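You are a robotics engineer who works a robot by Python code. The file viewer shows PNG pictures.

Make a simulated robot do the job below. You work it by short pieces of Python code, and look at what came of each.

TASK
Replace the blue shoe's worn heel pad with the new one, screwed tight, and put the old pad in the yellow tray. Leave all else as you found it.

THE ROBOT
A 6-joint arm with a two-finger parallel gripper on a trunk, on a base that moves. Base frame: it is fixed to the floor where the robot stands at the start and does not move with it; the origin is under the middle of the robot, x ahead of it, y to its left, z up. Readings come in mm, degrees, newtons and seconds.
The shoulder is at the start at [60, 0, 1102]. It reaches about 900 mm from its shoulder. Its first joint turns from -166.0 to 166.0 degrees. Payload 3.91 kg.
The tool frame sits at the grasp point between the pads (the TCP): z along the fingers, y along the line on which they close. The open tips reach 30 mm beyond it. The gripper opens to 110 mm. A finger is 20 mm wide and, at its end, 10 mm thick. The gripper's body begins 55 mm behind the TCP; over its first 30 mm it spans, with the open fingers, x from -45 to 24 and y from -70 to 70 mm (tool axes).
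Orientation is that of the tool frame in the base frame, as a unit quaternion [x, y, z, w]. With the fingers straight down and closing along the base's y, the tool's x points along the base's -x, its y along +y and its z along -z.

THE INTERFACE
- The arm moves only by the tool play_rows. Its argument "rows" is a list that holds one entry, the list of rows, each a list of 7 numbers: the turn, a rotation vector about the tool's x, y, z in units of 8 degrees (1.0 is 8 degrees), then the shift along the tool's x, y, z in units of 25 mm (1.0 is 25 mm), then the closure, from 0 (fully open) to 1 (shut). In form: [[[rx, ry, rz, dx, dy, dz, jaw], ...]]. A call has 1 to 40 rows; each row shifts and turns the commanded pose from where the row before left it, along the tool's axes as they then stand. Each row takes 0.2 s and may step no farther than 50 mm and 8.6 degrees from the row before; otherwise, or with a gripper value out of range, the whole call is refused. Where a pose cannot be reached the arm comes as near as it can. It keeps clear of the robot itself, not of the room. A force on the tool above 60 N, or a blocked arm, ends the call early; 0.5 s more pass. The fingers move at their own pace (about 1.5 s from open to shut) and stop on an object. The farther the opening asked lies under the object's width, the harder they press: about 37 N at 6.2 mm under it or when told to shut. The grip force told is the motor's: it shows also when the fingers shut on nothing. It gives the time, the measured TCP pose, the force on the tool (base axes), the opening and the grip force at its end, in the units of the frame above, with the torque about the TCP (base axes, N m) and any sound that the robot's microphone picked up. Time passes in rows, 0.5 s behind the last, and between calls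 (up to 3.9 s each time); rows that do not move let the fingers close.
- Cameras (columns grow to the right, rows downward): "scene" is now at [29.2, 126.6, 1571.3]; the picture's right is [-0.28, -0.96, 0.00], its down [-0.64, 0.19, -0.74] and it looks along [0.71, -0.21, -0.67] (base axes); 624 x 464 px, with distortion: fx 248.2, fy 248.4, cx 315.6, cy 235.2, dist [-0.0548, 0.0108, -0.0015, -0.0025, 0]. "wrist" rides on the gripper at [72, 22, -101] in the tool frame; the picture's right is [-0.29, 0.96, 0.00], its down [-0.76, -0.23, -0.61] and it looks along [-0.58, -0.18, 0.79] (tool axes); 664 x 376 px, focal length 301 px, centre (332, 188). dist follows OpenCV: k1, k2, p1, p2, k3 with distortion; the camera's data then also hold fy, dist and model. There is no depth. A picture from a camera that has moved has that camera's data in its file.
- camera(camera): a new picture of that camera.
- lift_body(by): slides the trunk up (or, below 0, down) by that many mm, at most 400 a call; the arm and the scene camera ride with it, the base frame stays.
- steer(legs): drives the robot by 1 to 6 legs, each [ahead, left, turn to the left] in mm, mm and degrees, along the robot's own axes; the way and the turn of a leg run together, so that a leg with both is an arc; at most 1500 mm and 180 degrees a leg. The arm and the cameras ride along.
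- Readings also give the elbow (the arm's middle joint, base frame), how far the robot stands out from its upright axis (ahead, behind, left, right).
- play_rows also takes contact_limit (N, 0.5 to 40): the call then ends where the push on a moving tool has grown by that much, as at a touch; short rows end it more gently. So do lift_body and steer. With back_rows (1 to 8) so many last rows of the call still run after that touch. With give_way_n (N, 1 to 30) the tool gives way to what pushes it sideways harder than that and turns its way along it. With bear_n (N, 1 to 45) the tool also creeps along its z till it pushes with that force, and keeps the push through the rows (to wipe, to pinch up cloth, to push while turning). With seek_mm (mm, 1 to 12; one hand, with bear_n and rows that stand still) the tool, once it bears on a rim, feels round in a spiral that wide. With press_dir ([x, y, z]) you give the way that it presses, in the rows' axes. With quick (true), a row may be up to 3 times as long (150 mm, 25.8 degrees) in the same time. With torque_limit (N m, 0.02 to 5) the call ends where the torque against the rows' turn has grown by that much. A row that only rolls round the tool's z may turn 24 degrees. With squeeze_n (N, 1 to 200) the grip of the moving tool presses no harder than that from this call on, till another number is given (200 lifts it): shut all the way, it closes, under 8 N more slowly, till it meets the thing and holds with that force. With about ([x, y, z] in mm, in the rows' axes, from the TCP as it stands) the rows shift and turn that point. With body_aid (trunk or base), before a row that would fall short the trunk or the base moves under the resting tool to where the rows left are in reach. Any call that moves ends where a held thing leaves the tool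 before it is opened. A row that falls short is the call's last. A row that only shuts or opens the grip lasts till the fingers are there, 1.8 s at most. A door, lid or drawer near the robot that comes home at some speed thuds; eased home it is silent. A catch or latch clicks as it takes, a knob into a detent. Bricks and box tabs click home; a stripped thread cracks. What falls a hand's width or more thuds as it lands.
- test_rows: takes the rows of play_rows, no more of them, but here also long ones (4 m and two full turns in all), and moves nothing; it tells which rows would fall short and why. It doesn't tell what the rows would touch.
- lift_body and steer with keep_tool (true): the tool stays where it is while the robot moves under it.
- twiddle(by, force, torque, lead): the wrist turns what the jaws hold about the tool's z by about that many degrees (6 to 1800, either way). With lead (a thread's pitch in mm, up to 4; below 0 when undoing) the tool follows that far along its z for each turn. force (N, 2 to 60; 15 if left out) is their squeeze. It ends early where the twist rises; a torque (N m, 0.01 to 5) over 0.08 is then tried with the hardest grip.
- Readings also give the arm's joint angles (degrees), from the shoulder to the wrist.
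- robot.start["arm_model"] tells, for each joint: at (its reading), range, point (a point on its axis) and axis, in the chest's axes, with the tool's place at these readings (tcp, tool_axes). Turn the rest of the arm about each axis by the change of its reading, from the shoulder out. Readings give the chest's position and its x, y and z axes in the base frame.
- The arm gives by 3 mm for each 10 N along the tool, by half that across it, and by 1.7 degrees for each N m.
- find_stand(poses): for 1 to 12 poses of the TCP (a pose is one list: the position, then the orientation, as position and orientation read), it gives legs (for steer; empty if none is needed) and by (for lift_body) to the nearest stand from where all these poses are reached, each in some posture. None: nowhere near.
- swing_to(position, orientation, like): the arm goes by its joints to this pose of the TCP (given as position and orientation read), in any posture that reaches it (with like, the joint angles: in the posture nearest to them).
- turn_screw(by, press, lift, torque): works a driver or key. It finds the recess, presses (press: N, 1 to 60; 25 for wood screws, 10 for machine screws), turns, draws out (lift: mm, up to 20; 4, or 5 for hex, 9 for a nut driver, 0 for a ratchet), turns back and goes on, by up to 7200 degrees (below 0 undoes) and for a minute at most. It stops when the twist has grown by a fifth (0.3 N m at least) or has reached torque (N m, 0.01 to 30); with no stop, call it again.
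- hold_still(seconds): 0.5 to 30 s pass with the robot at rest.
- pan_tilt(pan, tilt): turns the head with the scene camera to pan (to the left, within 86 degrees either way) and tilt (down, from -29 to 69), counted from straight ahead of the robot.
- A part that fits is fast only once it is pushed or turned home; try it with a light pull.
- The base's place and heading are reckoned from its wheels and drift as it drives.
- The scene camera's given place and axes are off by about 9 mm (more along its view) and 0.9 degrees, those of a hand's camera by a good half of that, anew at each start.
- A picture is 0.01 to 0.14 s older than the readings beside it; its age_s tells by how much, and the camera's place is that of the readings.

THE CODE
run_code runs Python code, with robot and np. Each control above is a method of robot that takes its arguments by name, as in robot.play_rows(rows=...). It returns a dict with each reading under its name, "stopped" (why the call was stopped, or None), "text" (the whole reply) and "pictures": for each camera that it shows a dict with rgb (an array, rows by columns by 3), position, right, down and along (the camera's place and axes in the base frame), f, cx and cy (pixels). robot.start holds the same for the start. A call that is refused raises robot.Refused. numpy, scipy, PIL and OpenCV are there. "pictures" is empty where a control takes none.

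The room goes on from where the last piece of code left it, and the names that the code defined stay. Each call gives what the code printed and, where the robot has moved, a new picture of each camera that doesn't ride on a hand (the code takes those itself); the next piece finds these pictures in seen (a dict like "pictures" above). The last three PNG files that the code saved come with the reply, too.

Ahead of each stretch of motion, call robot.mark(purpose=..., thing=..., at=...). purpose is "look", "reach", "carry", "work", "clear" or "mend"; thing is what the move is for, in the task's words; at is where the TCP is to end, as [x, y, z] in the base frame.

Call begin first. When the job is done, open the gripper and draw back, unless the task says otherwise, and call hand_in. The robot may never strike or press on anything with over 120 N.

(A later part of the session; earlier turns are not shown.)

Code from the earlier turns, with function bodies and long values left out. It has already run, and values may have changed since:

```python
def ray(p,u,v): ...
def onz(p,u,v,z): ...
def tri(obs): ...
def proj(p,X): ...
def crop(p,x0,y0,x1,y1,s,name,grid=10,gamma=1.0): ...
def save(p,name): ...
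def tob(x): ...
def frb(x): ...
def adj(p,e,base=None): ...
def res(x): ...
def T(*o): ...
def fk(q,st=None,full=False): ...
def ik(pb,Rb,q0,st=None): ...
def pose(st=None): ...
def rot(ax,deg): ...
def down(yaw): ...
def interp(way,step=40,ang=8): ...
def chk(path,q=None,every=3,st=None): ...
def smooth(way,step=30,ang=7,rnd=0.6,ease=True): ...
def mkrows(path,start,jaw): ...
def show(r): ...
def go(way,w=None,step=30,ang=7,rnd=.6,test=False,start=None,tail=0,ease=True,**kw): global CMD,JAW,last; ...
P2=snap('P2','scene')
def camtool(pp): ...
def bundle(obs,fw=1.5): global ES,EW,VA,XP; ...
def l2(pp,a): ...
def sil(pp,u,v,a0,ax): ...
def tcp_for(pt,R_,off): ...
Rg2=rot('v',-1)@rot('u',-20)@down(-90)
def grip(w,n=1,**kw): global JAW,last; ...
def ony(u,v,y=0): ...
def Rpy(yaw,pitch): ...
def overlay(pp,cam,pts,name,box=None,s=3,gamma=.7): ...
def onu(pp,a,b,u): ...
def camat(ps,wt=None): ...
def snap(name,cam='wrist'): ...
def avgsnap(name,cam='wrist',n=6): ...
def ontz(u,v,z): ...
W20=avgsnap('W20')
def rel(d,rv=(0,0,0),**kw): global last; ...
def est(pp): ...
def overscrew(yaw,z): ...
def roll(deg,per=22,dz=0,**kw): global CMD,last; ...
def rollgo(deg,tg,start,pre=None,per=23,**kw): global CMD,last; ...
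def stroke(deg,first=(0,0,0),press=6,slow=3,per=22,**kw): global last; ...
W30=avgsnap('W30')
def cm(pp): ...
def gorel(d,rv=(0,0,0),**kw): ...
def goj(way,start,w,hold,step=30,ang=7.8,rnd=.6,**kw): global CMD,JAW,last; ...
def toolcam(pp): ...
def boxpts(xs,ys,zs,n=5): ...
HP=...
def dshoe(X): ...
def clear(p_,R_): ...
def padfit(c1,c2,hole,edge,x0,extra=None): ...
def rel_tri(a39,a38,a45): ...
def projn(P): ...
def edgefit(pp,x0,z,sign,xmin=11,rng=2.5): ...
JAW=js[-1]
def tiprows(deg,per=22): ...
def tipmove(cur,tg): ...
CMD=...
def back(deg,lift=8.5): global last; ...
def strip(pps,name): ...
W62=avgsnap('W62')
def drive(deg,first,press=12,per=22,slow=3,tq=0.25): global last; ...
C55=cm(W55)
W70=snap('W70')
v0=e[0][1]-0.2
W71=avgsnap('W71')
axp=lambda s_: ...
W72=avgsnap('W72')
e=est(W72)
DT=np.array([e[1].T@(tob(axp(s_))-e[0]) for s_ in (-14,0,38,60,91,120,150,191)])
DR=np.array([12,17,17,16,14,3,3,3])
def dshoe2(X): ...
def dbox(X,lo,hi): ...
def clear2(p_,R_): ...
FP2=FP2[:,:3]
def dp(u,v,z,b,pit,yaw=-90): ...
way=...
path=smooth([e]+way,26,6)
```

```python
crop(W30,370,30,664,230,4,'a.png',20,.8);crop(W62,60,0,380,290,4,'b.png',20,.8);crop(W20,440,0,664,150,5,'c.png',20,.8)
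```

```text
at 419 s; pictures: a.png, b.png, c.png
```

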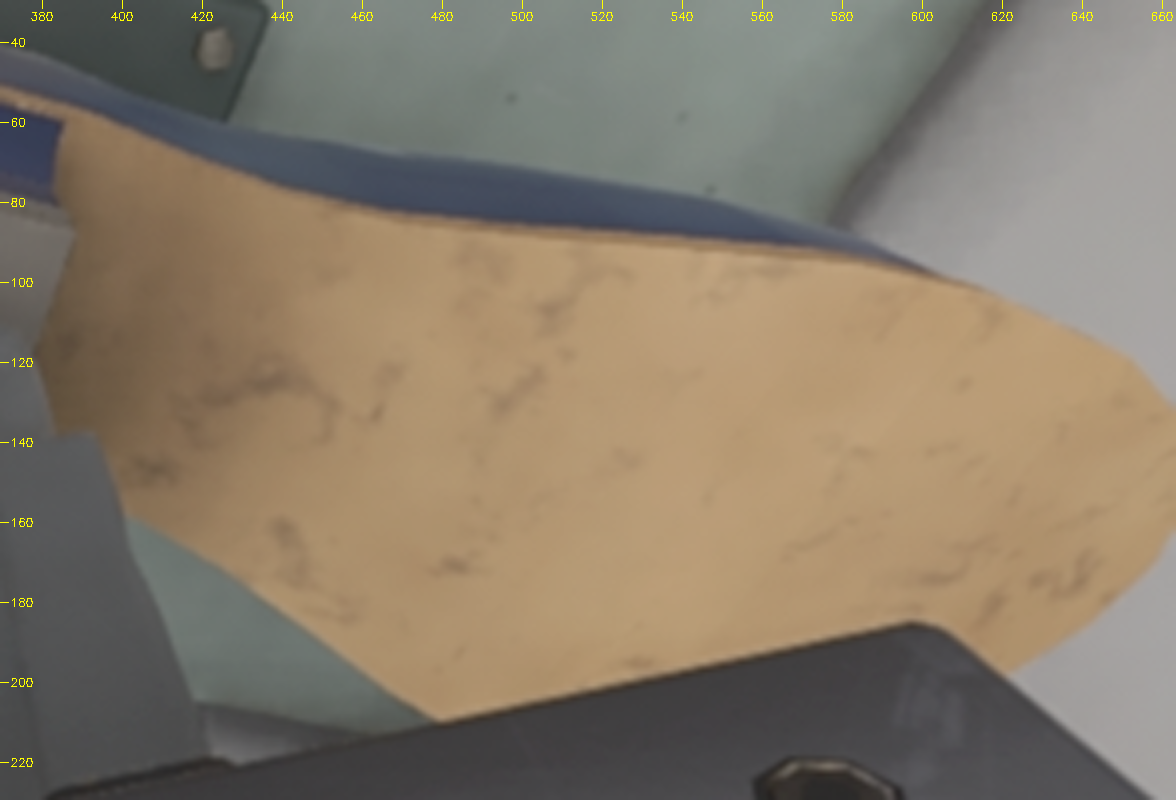

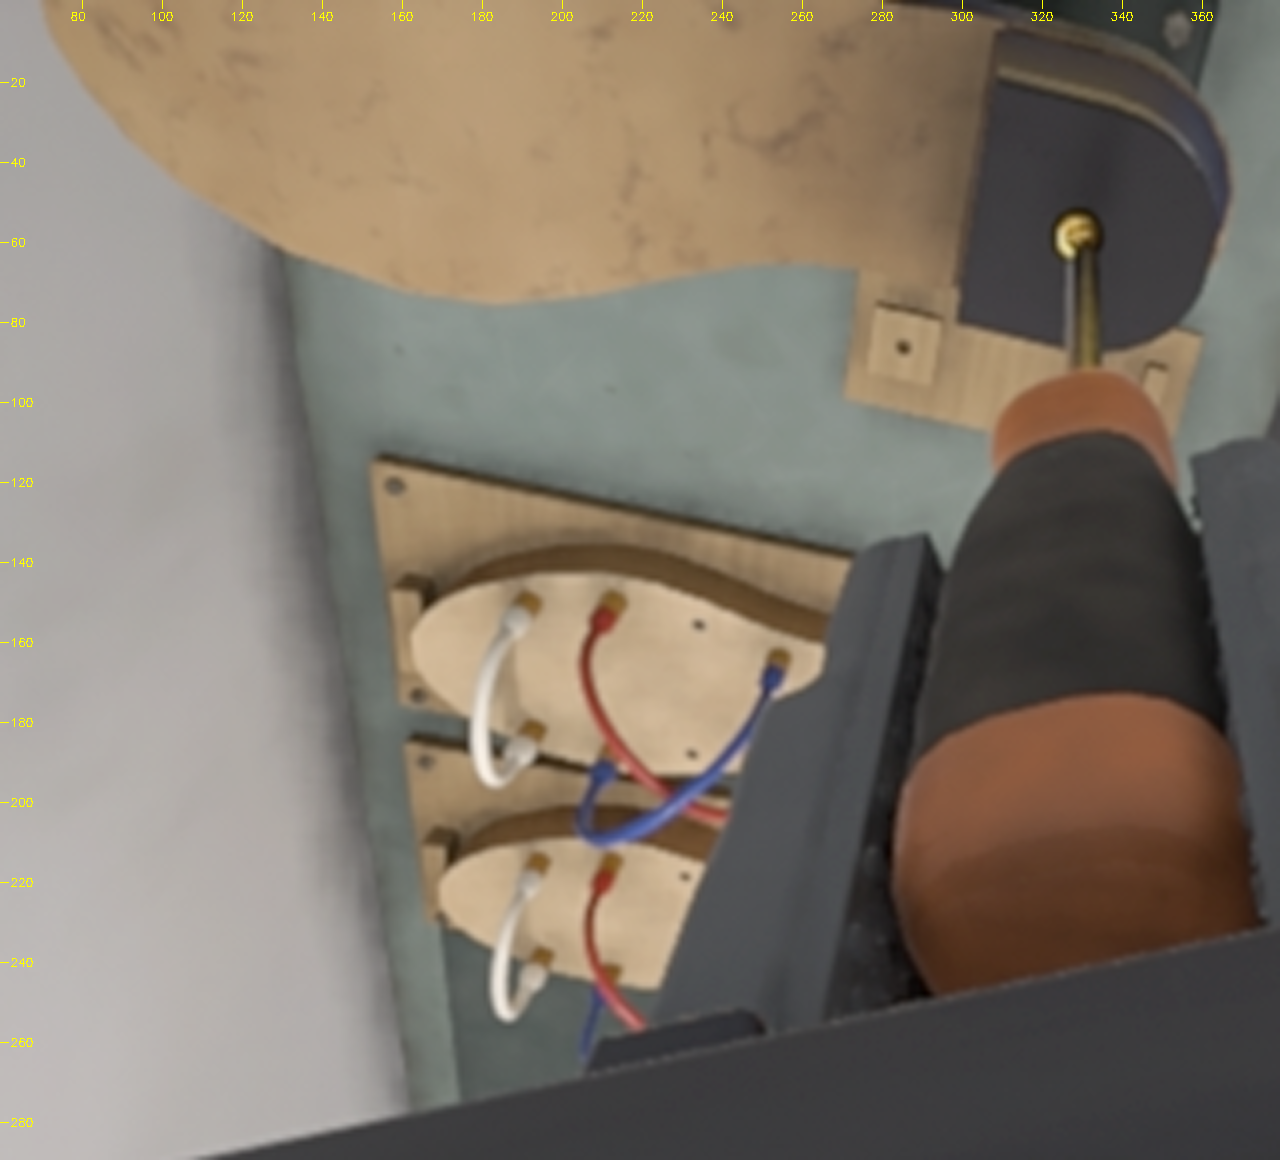

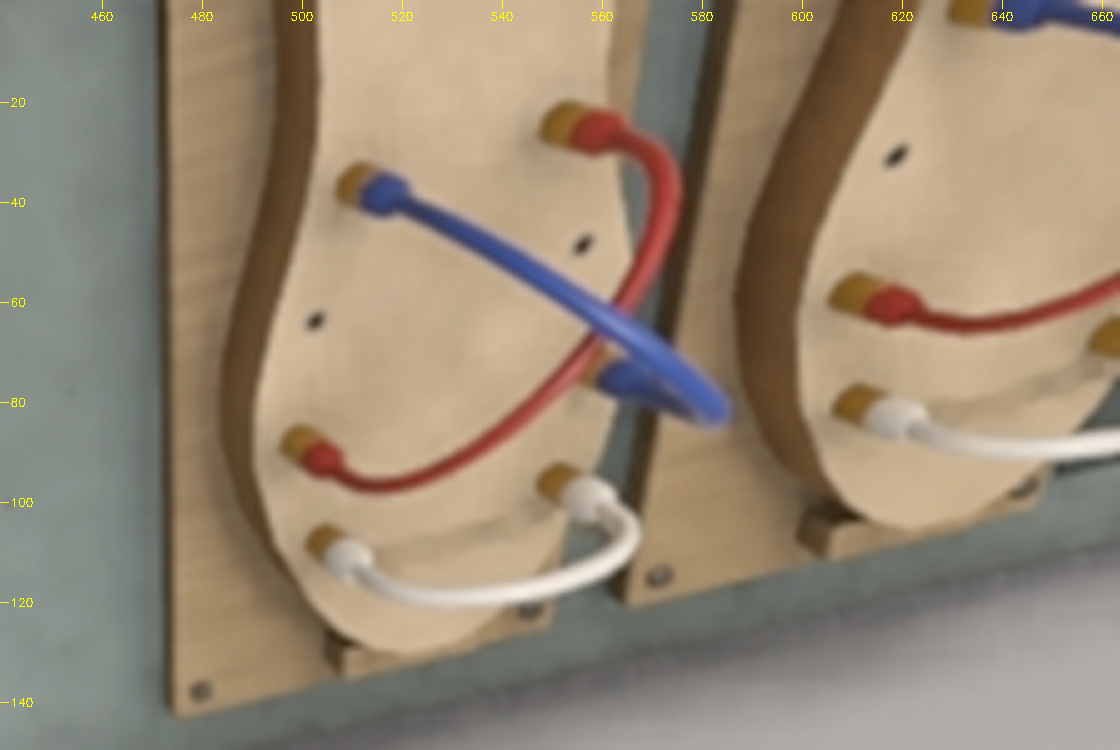

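```python
C30,C62,C20=cm(W30),cm(W62),cm(W20)
for a,b in [((507,106),(217,44)),((617,110),(131,50)),((610,125.5),(135,37.5)),((637,174),(94,12)),((436,124),(253,36))]:print(T((C30,*a),(C62,*b)))
out=[tob(onz(C62,*a,z)) for a,z in [((260,66),1000),((230,69),1014),((205,74),1022),((183,75.5),1024),((160,72),1024),((130,62),1023),((105,45),1020),((85,26),1018),((71,4),1017)]];print(np.round(out))
pl={n:T((C20,*a),(C62,*b))[0] for n,a,b in [('w1',(509,111.5),(189,154.5)),('w2',(557,99),(190,186.5)),('r1',(504,91),(210,154.5)),('b1',(516,38),(252.5,169)),('b2',(564,75),(210,192.5))]};print(pl)
o,d=ray(C55,215,142);o=tob(o);d=tob(d);print('white top',o+d*(pl['w1'][0]-o[0])/d[0])
```

```text
(array([ 652.26, -343.75,  992.03]), [2.14, 2.14])
(array([ 721.76, -326.58,  997.33]), [3.89, 3.89])
(array([ 717.8 , -336.95, 1000.75]), [0.53, 0.53])
(array([ 735.44, -355.3 , 1021.42]), [0.18, 0.18])
(array([ 616.16, -361.44,  997.16]), [1.69, 1.69])
[[ 609. -337. 1000.]
 [ 633. -333. 1014.]
 [ 652. -326. 1022.]
 [ 670. -321. 1024.]
 [ 689. -320. 1024.]
 [ 713. -322. 1023.]
 [ 733. -331. 1020.]
 [ 747. -342. 1018.]
 [ 755. -356. 1017.]]
{'w1': array([ 710.6 , -165.2 ,  918.57]), 'w2': array([ 712.71, -104.1 ,  916.23]), 'r1': array([ 681.52, -170.77,  915.55]), 'b1': array([ 619.46, -160.07,  916.13]), 'b2': array([ 681.77, -100.1 ,  916.85])}
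white top [710.6    5.07 937.84]
at 419 s; pictures: none, as the robot has not moved
```

```python
def clear2(p_,R_):
    X=p_+np.r_[HP[:,:3],FP2,DT]@R_.T;r_=np.r_[HP[:,3],np.zeros(len(FP2)),DR]
    sd=np.min([dbox(X,[600,-175,0],[692,55,968]),dbox(X,[700,-170,0],[720,55,942]),dbox(X,[490,-180,0],[770,60,905])],0)
    return (813-X[:,0]-r_).min(),(dshoe2(X)-r_).min(),(sd-r_).min(),(p_+FP2@R_.T)[:,2].min()-851
FIN=dp(765,-288,876,22,14,-91)
way=[dp(503,173,930,0,14,-1),dp(540,150,1040,0,14,-20),dp(670,-40,1055,8,14,-70),dp(750,-145,1040,20,10,-88),dp(760,-200,1000,22,-4,-90),dp(761,-228,950,22,-2,-90),dp(762,-260,915,22,8,-90),dp(763,-286,896,22,14,-91)]
path=smooth([e]+way,28,6)
c=np.array([clear2(*x) for x in path+[FIN]]);print(c[-14:].round().T,c.min(0),len(path))
assert c[:,:3].min()>4
robot.mark(purpose='carry',thing='screwdriver back to its place',at=frb(FIN[0]).tolist())
goj(way,e,0,0,step=28,ang=6)
W73=avgsnap('W73');print(est(W73)[0],CMD[0])
```

```text
[[ 71.  58.  45.  33.  23.  19.  16.  15.  14.  14.  12.  10.   9.   7.]
 [112.  89.  67.  48.  34.  26.  24.  37.  46.  38.  27.  14.   7.   9.]
 [ 65.  60.  57.  56.  56.  51.  46.  40.  34.  30.  23.  32.  42.  30.]
 [182. 177. 173. 169. 162. 148. 133. 113.  90.  68.  48.  30.  21.   1.]] [ 6.97  7.37 23.03  1.47] 29
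29 every row is in reach
t 426.0 p [ 758.44 -281.82  913.3 ] z [ 20.7 -13.9 -51.6] yaw -90.5 F [ 0.44  0.24 -1.5 ] T [ 0.05 -0.   -0.01] w 28.9 g 36.6 q [5.9, 36.2, 0.0, 83.9, -19.4, 38.5, 100.9] stop None
{"joints allow a turn about the tool's z of": [70.0, -270.0]}
[ 757.9  -282.15  913.66] [ 756.36 -283.69  912.55]
at 426 s; pictures: scene, W73.png
```

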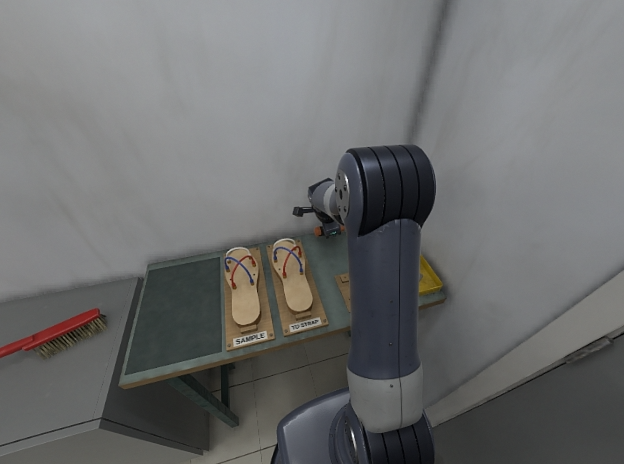

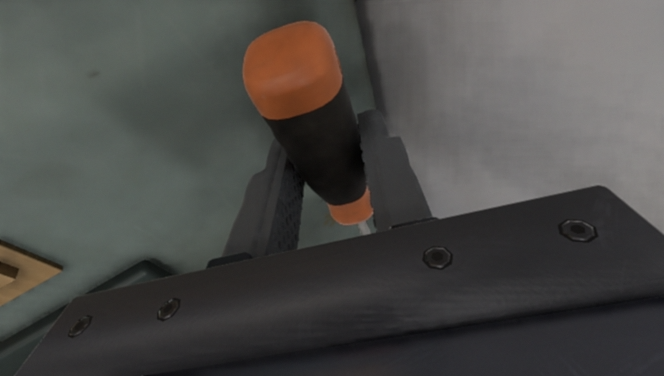

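```python
go([FIN],start=est(W73),step=4,contact_limit=3)
W74=snap('W74');print(est(W74)[0],FIN[0])
if est(W74)[0][2]<FIN[0][2]+4:
    grip(43,3)
W75=avgsnap('W75');print(est(W75)[0])
```

```text
t 427.8 p [ 757.14 -287.72  891.4 ] z [ 20.6 -13.6 -51.7] yaw -91.4 F [ 0.15 -0.62 -0.7 ] T [0.02 0.02 0.01] w 28.9 g 36.8 q [6.7, 38.3, 0.0, 85.0, -20.0, 35.2, 102.0] stop None
{"joints allow a turn about the tool's z of": [70.0, -270.0]}
  err [-1.22 -2.03 -1.15] [ 0.34 -0.1  -0.19]
[ 757.25 -287.66  891.31] [ 758.36 -285.69  892.55]
t 428.8 p [ 756.78 -287.55  891.3 ] z [ 20.6 -13.6 -51.7] yaw -91.4 F [-0.34  0.93 -0.2 ] T [ 0.03 -0.01  0.01] w 42.8 g 0.0 q [6.6, 38.3, 0.0, 85.0, -20.0, 35.2, 102.0] stop None
{'mean force': [0.26, 0.27, 0.44], "joints allow a turn about the tool's z of": [70.0, -270.0]}
[ 757.18 -287.03  891.26]
at 429 s; pictures: scene, W74.png, W75.png
```

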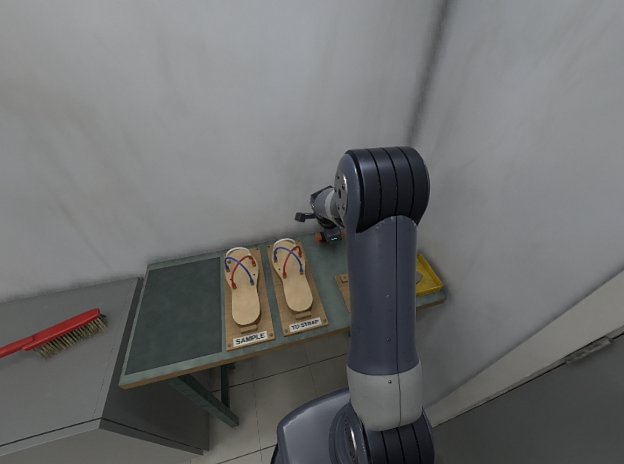

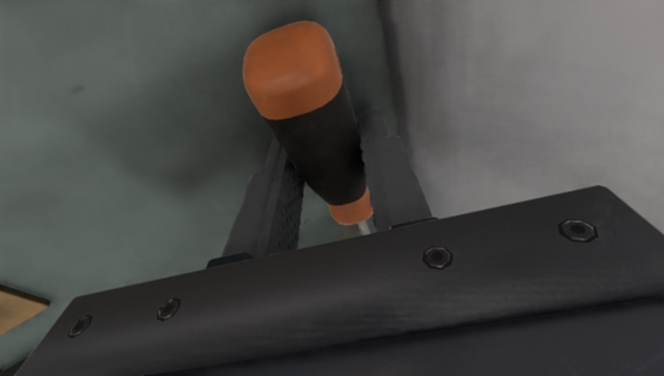

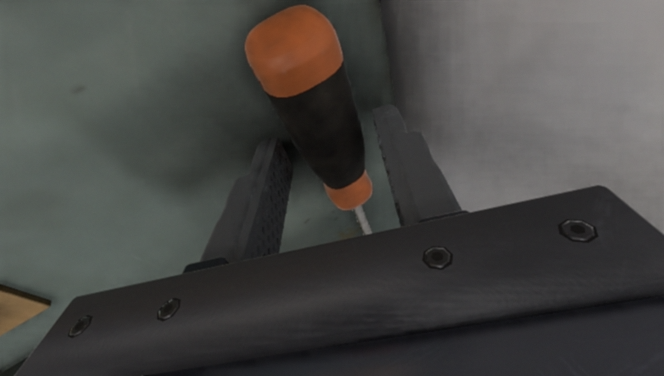

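```python
robot.mark(purpose='clear',thing='screwdriver',at=frb([400,-400,1160]).tolist())
CMD=est(W75)
gorel([0,0,-70],step=14)
W76=avgsnap('W76');crop(W76,230,0,430,200,5,'a.png',10,.7)
```

```text
t 430.4 p [ 732.56 -269.64  954.8 ] z [ 20.6 -13.5 -51.7] yaw -91.3 F [ 0.38  0.59 -0.5 ] T [-0.05  0.02 -0.03] w 43.0 g 0.0 q [4.8, 29.2, 0.0, 86.7, -18.0, 42.8, 100.6] stop None
{"joints allow a turn about the tool's z of": [70.0, -270.0]}
  err [0.59 0.79 0.39] [0.07 0.05 0.08]
at 430 s; pictures: scene, W76.png, a.png
```

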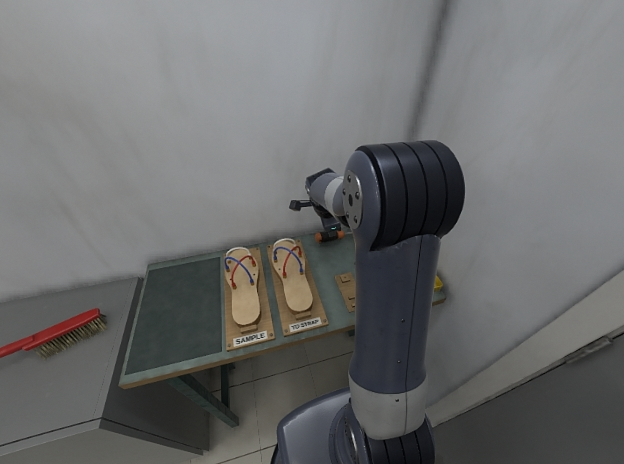

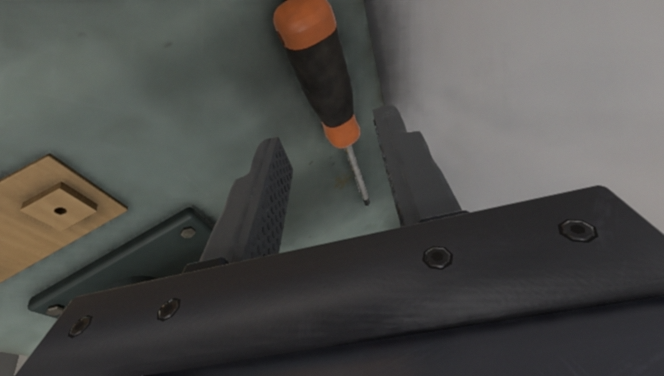

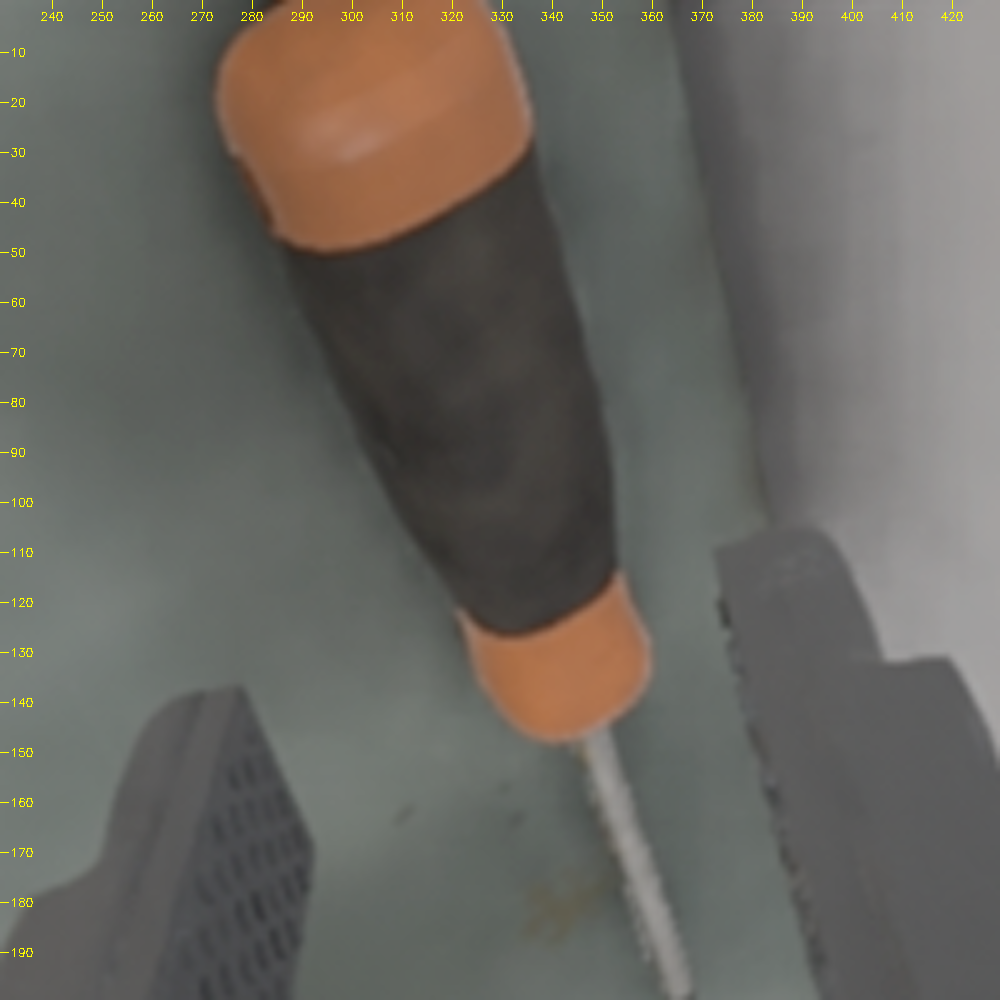

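```python
C76=cm(W76)
b_=tob(onz(C76,304,19,867));t_=tob(onz(C76,366.5,205,859));print(b_,t_,np.linalg.norm(b_-[791.5,-269.5,867]),np.linalg.norm(t_-[783.8,-460,859.3]))
assert np.linalg.norm(b_-[791.5,-269.5,867])<38
way=[([690,-245,1060],rot('v',-15)@Rpy(-85,10)),([560,-290,1125],down(-50)),([400,-410,1140],down(0))]
goj(way,CMD,110,3,step=32)
P32=avgsnap('P32','scene');W77=avgsnap('W77')
crop(np.concatenate([P2['rgb'][190:360,210:450],P32['rgb'][190:360,210:450]],0),0,0,240,340,4,'a.png',0,.75)
crop(P32,360,220,445,305,12,'b.png',0,.65)
```

```text
[ 768.14 -247.56  867.  ] [ 764.83 -434.92  859.  ] 32.04299849368032 31.450798979097314
17 every row is in reach
t 435.0 p [ 402.7  -407.05 1139.2 ] z [  0.3  -0.1 -57.3] yaw -0.2 F [ 0.43  0.68 -0.4 ] T [-0.01 -0.02 -0.03] w 109.5 g 0.1 q [50.6, -3.7, 0.0, 88.5, 0.2, 94.9, -49.9] stop None
{"joints allow a turn about the tool's z of": [220.0, -120.0]}
at 435 s; pictures: scene, W77.png, a.png, b.png
```

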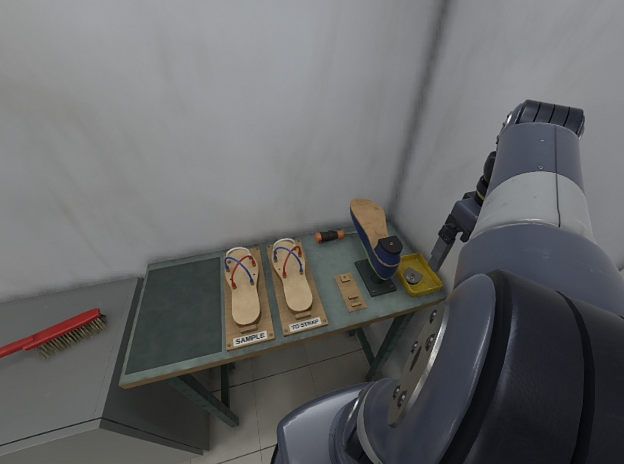

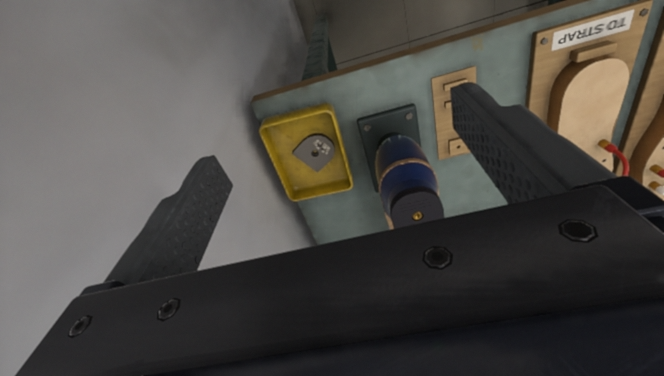

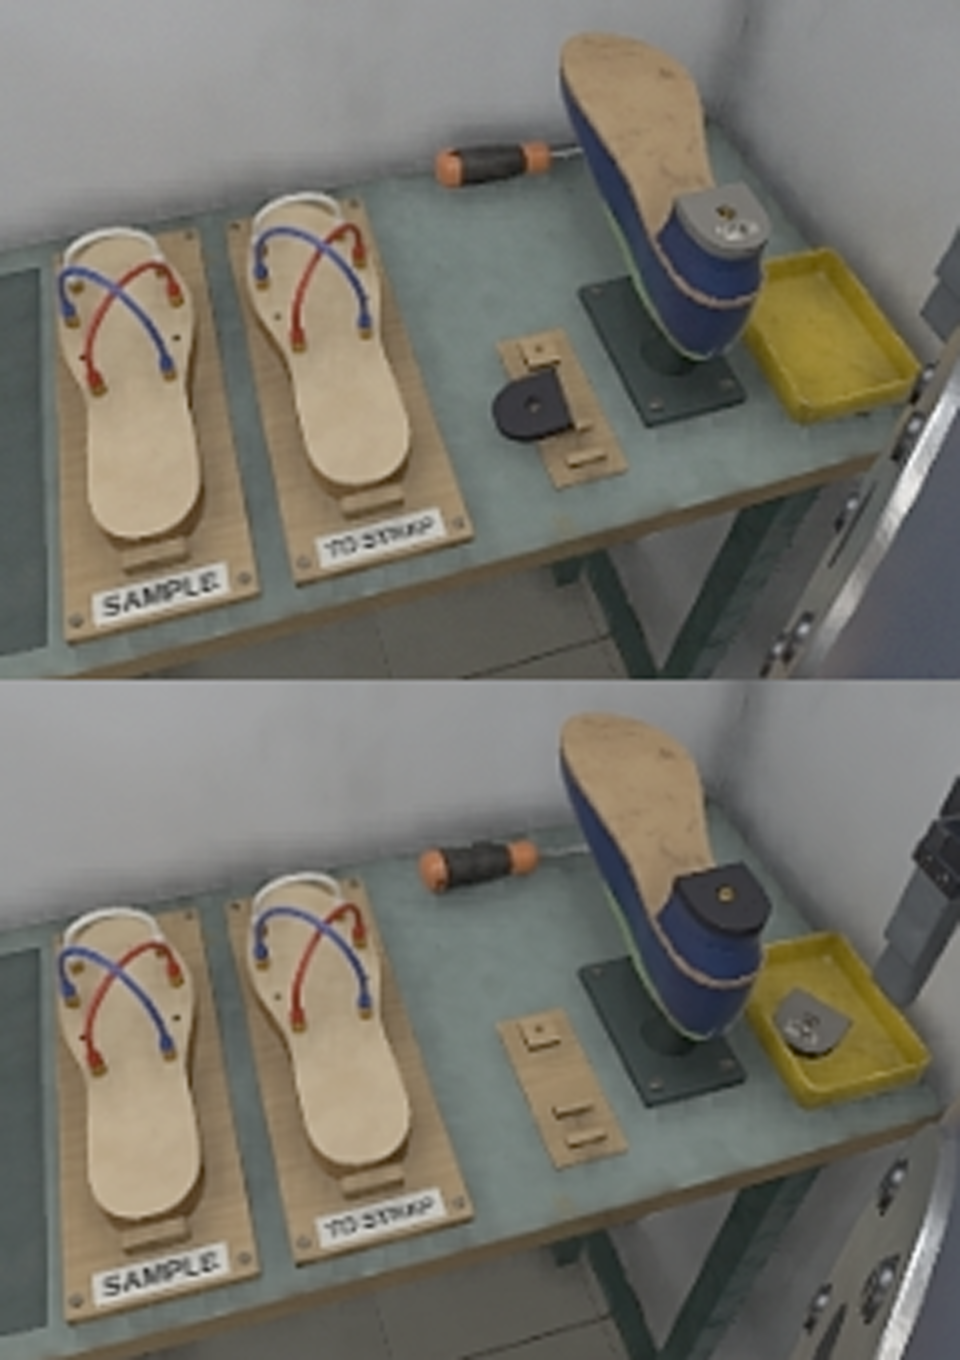

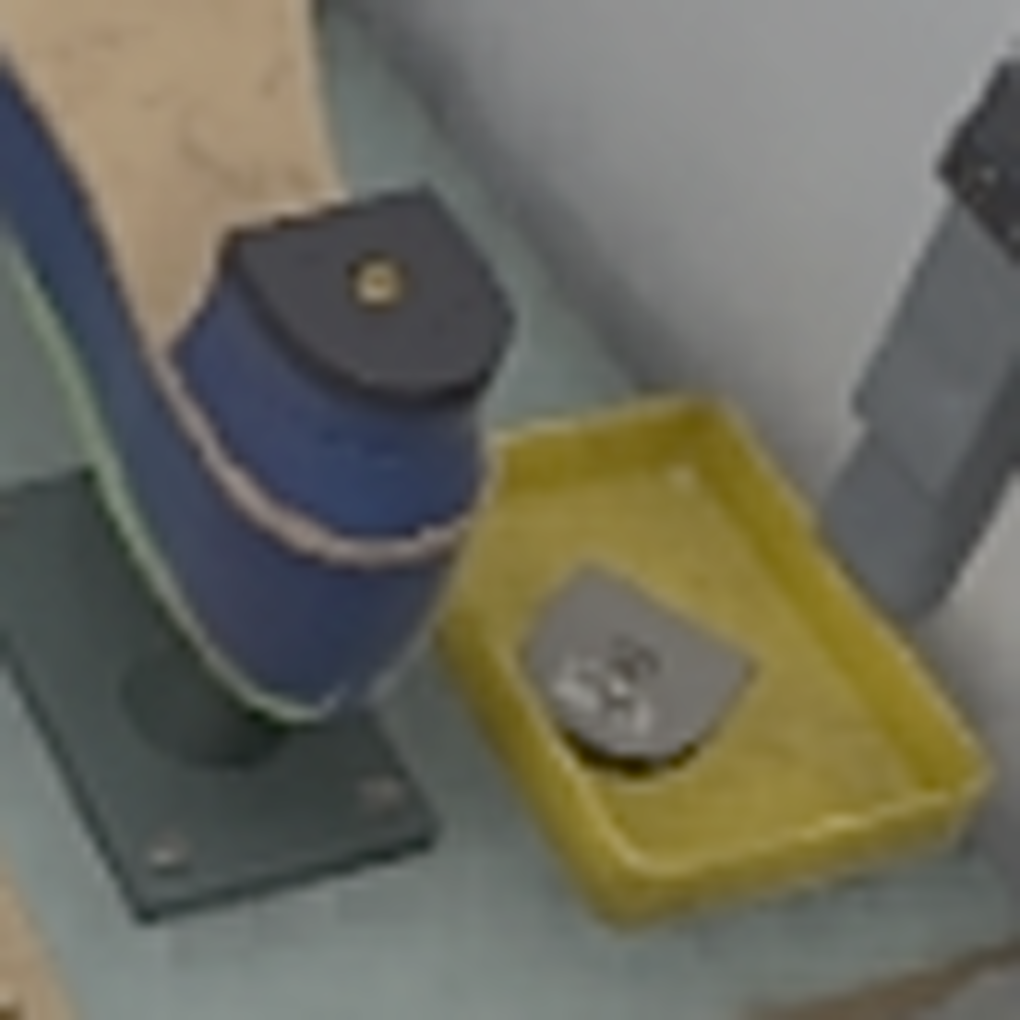

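Request:
hand_in()

```text
Handed in.
```

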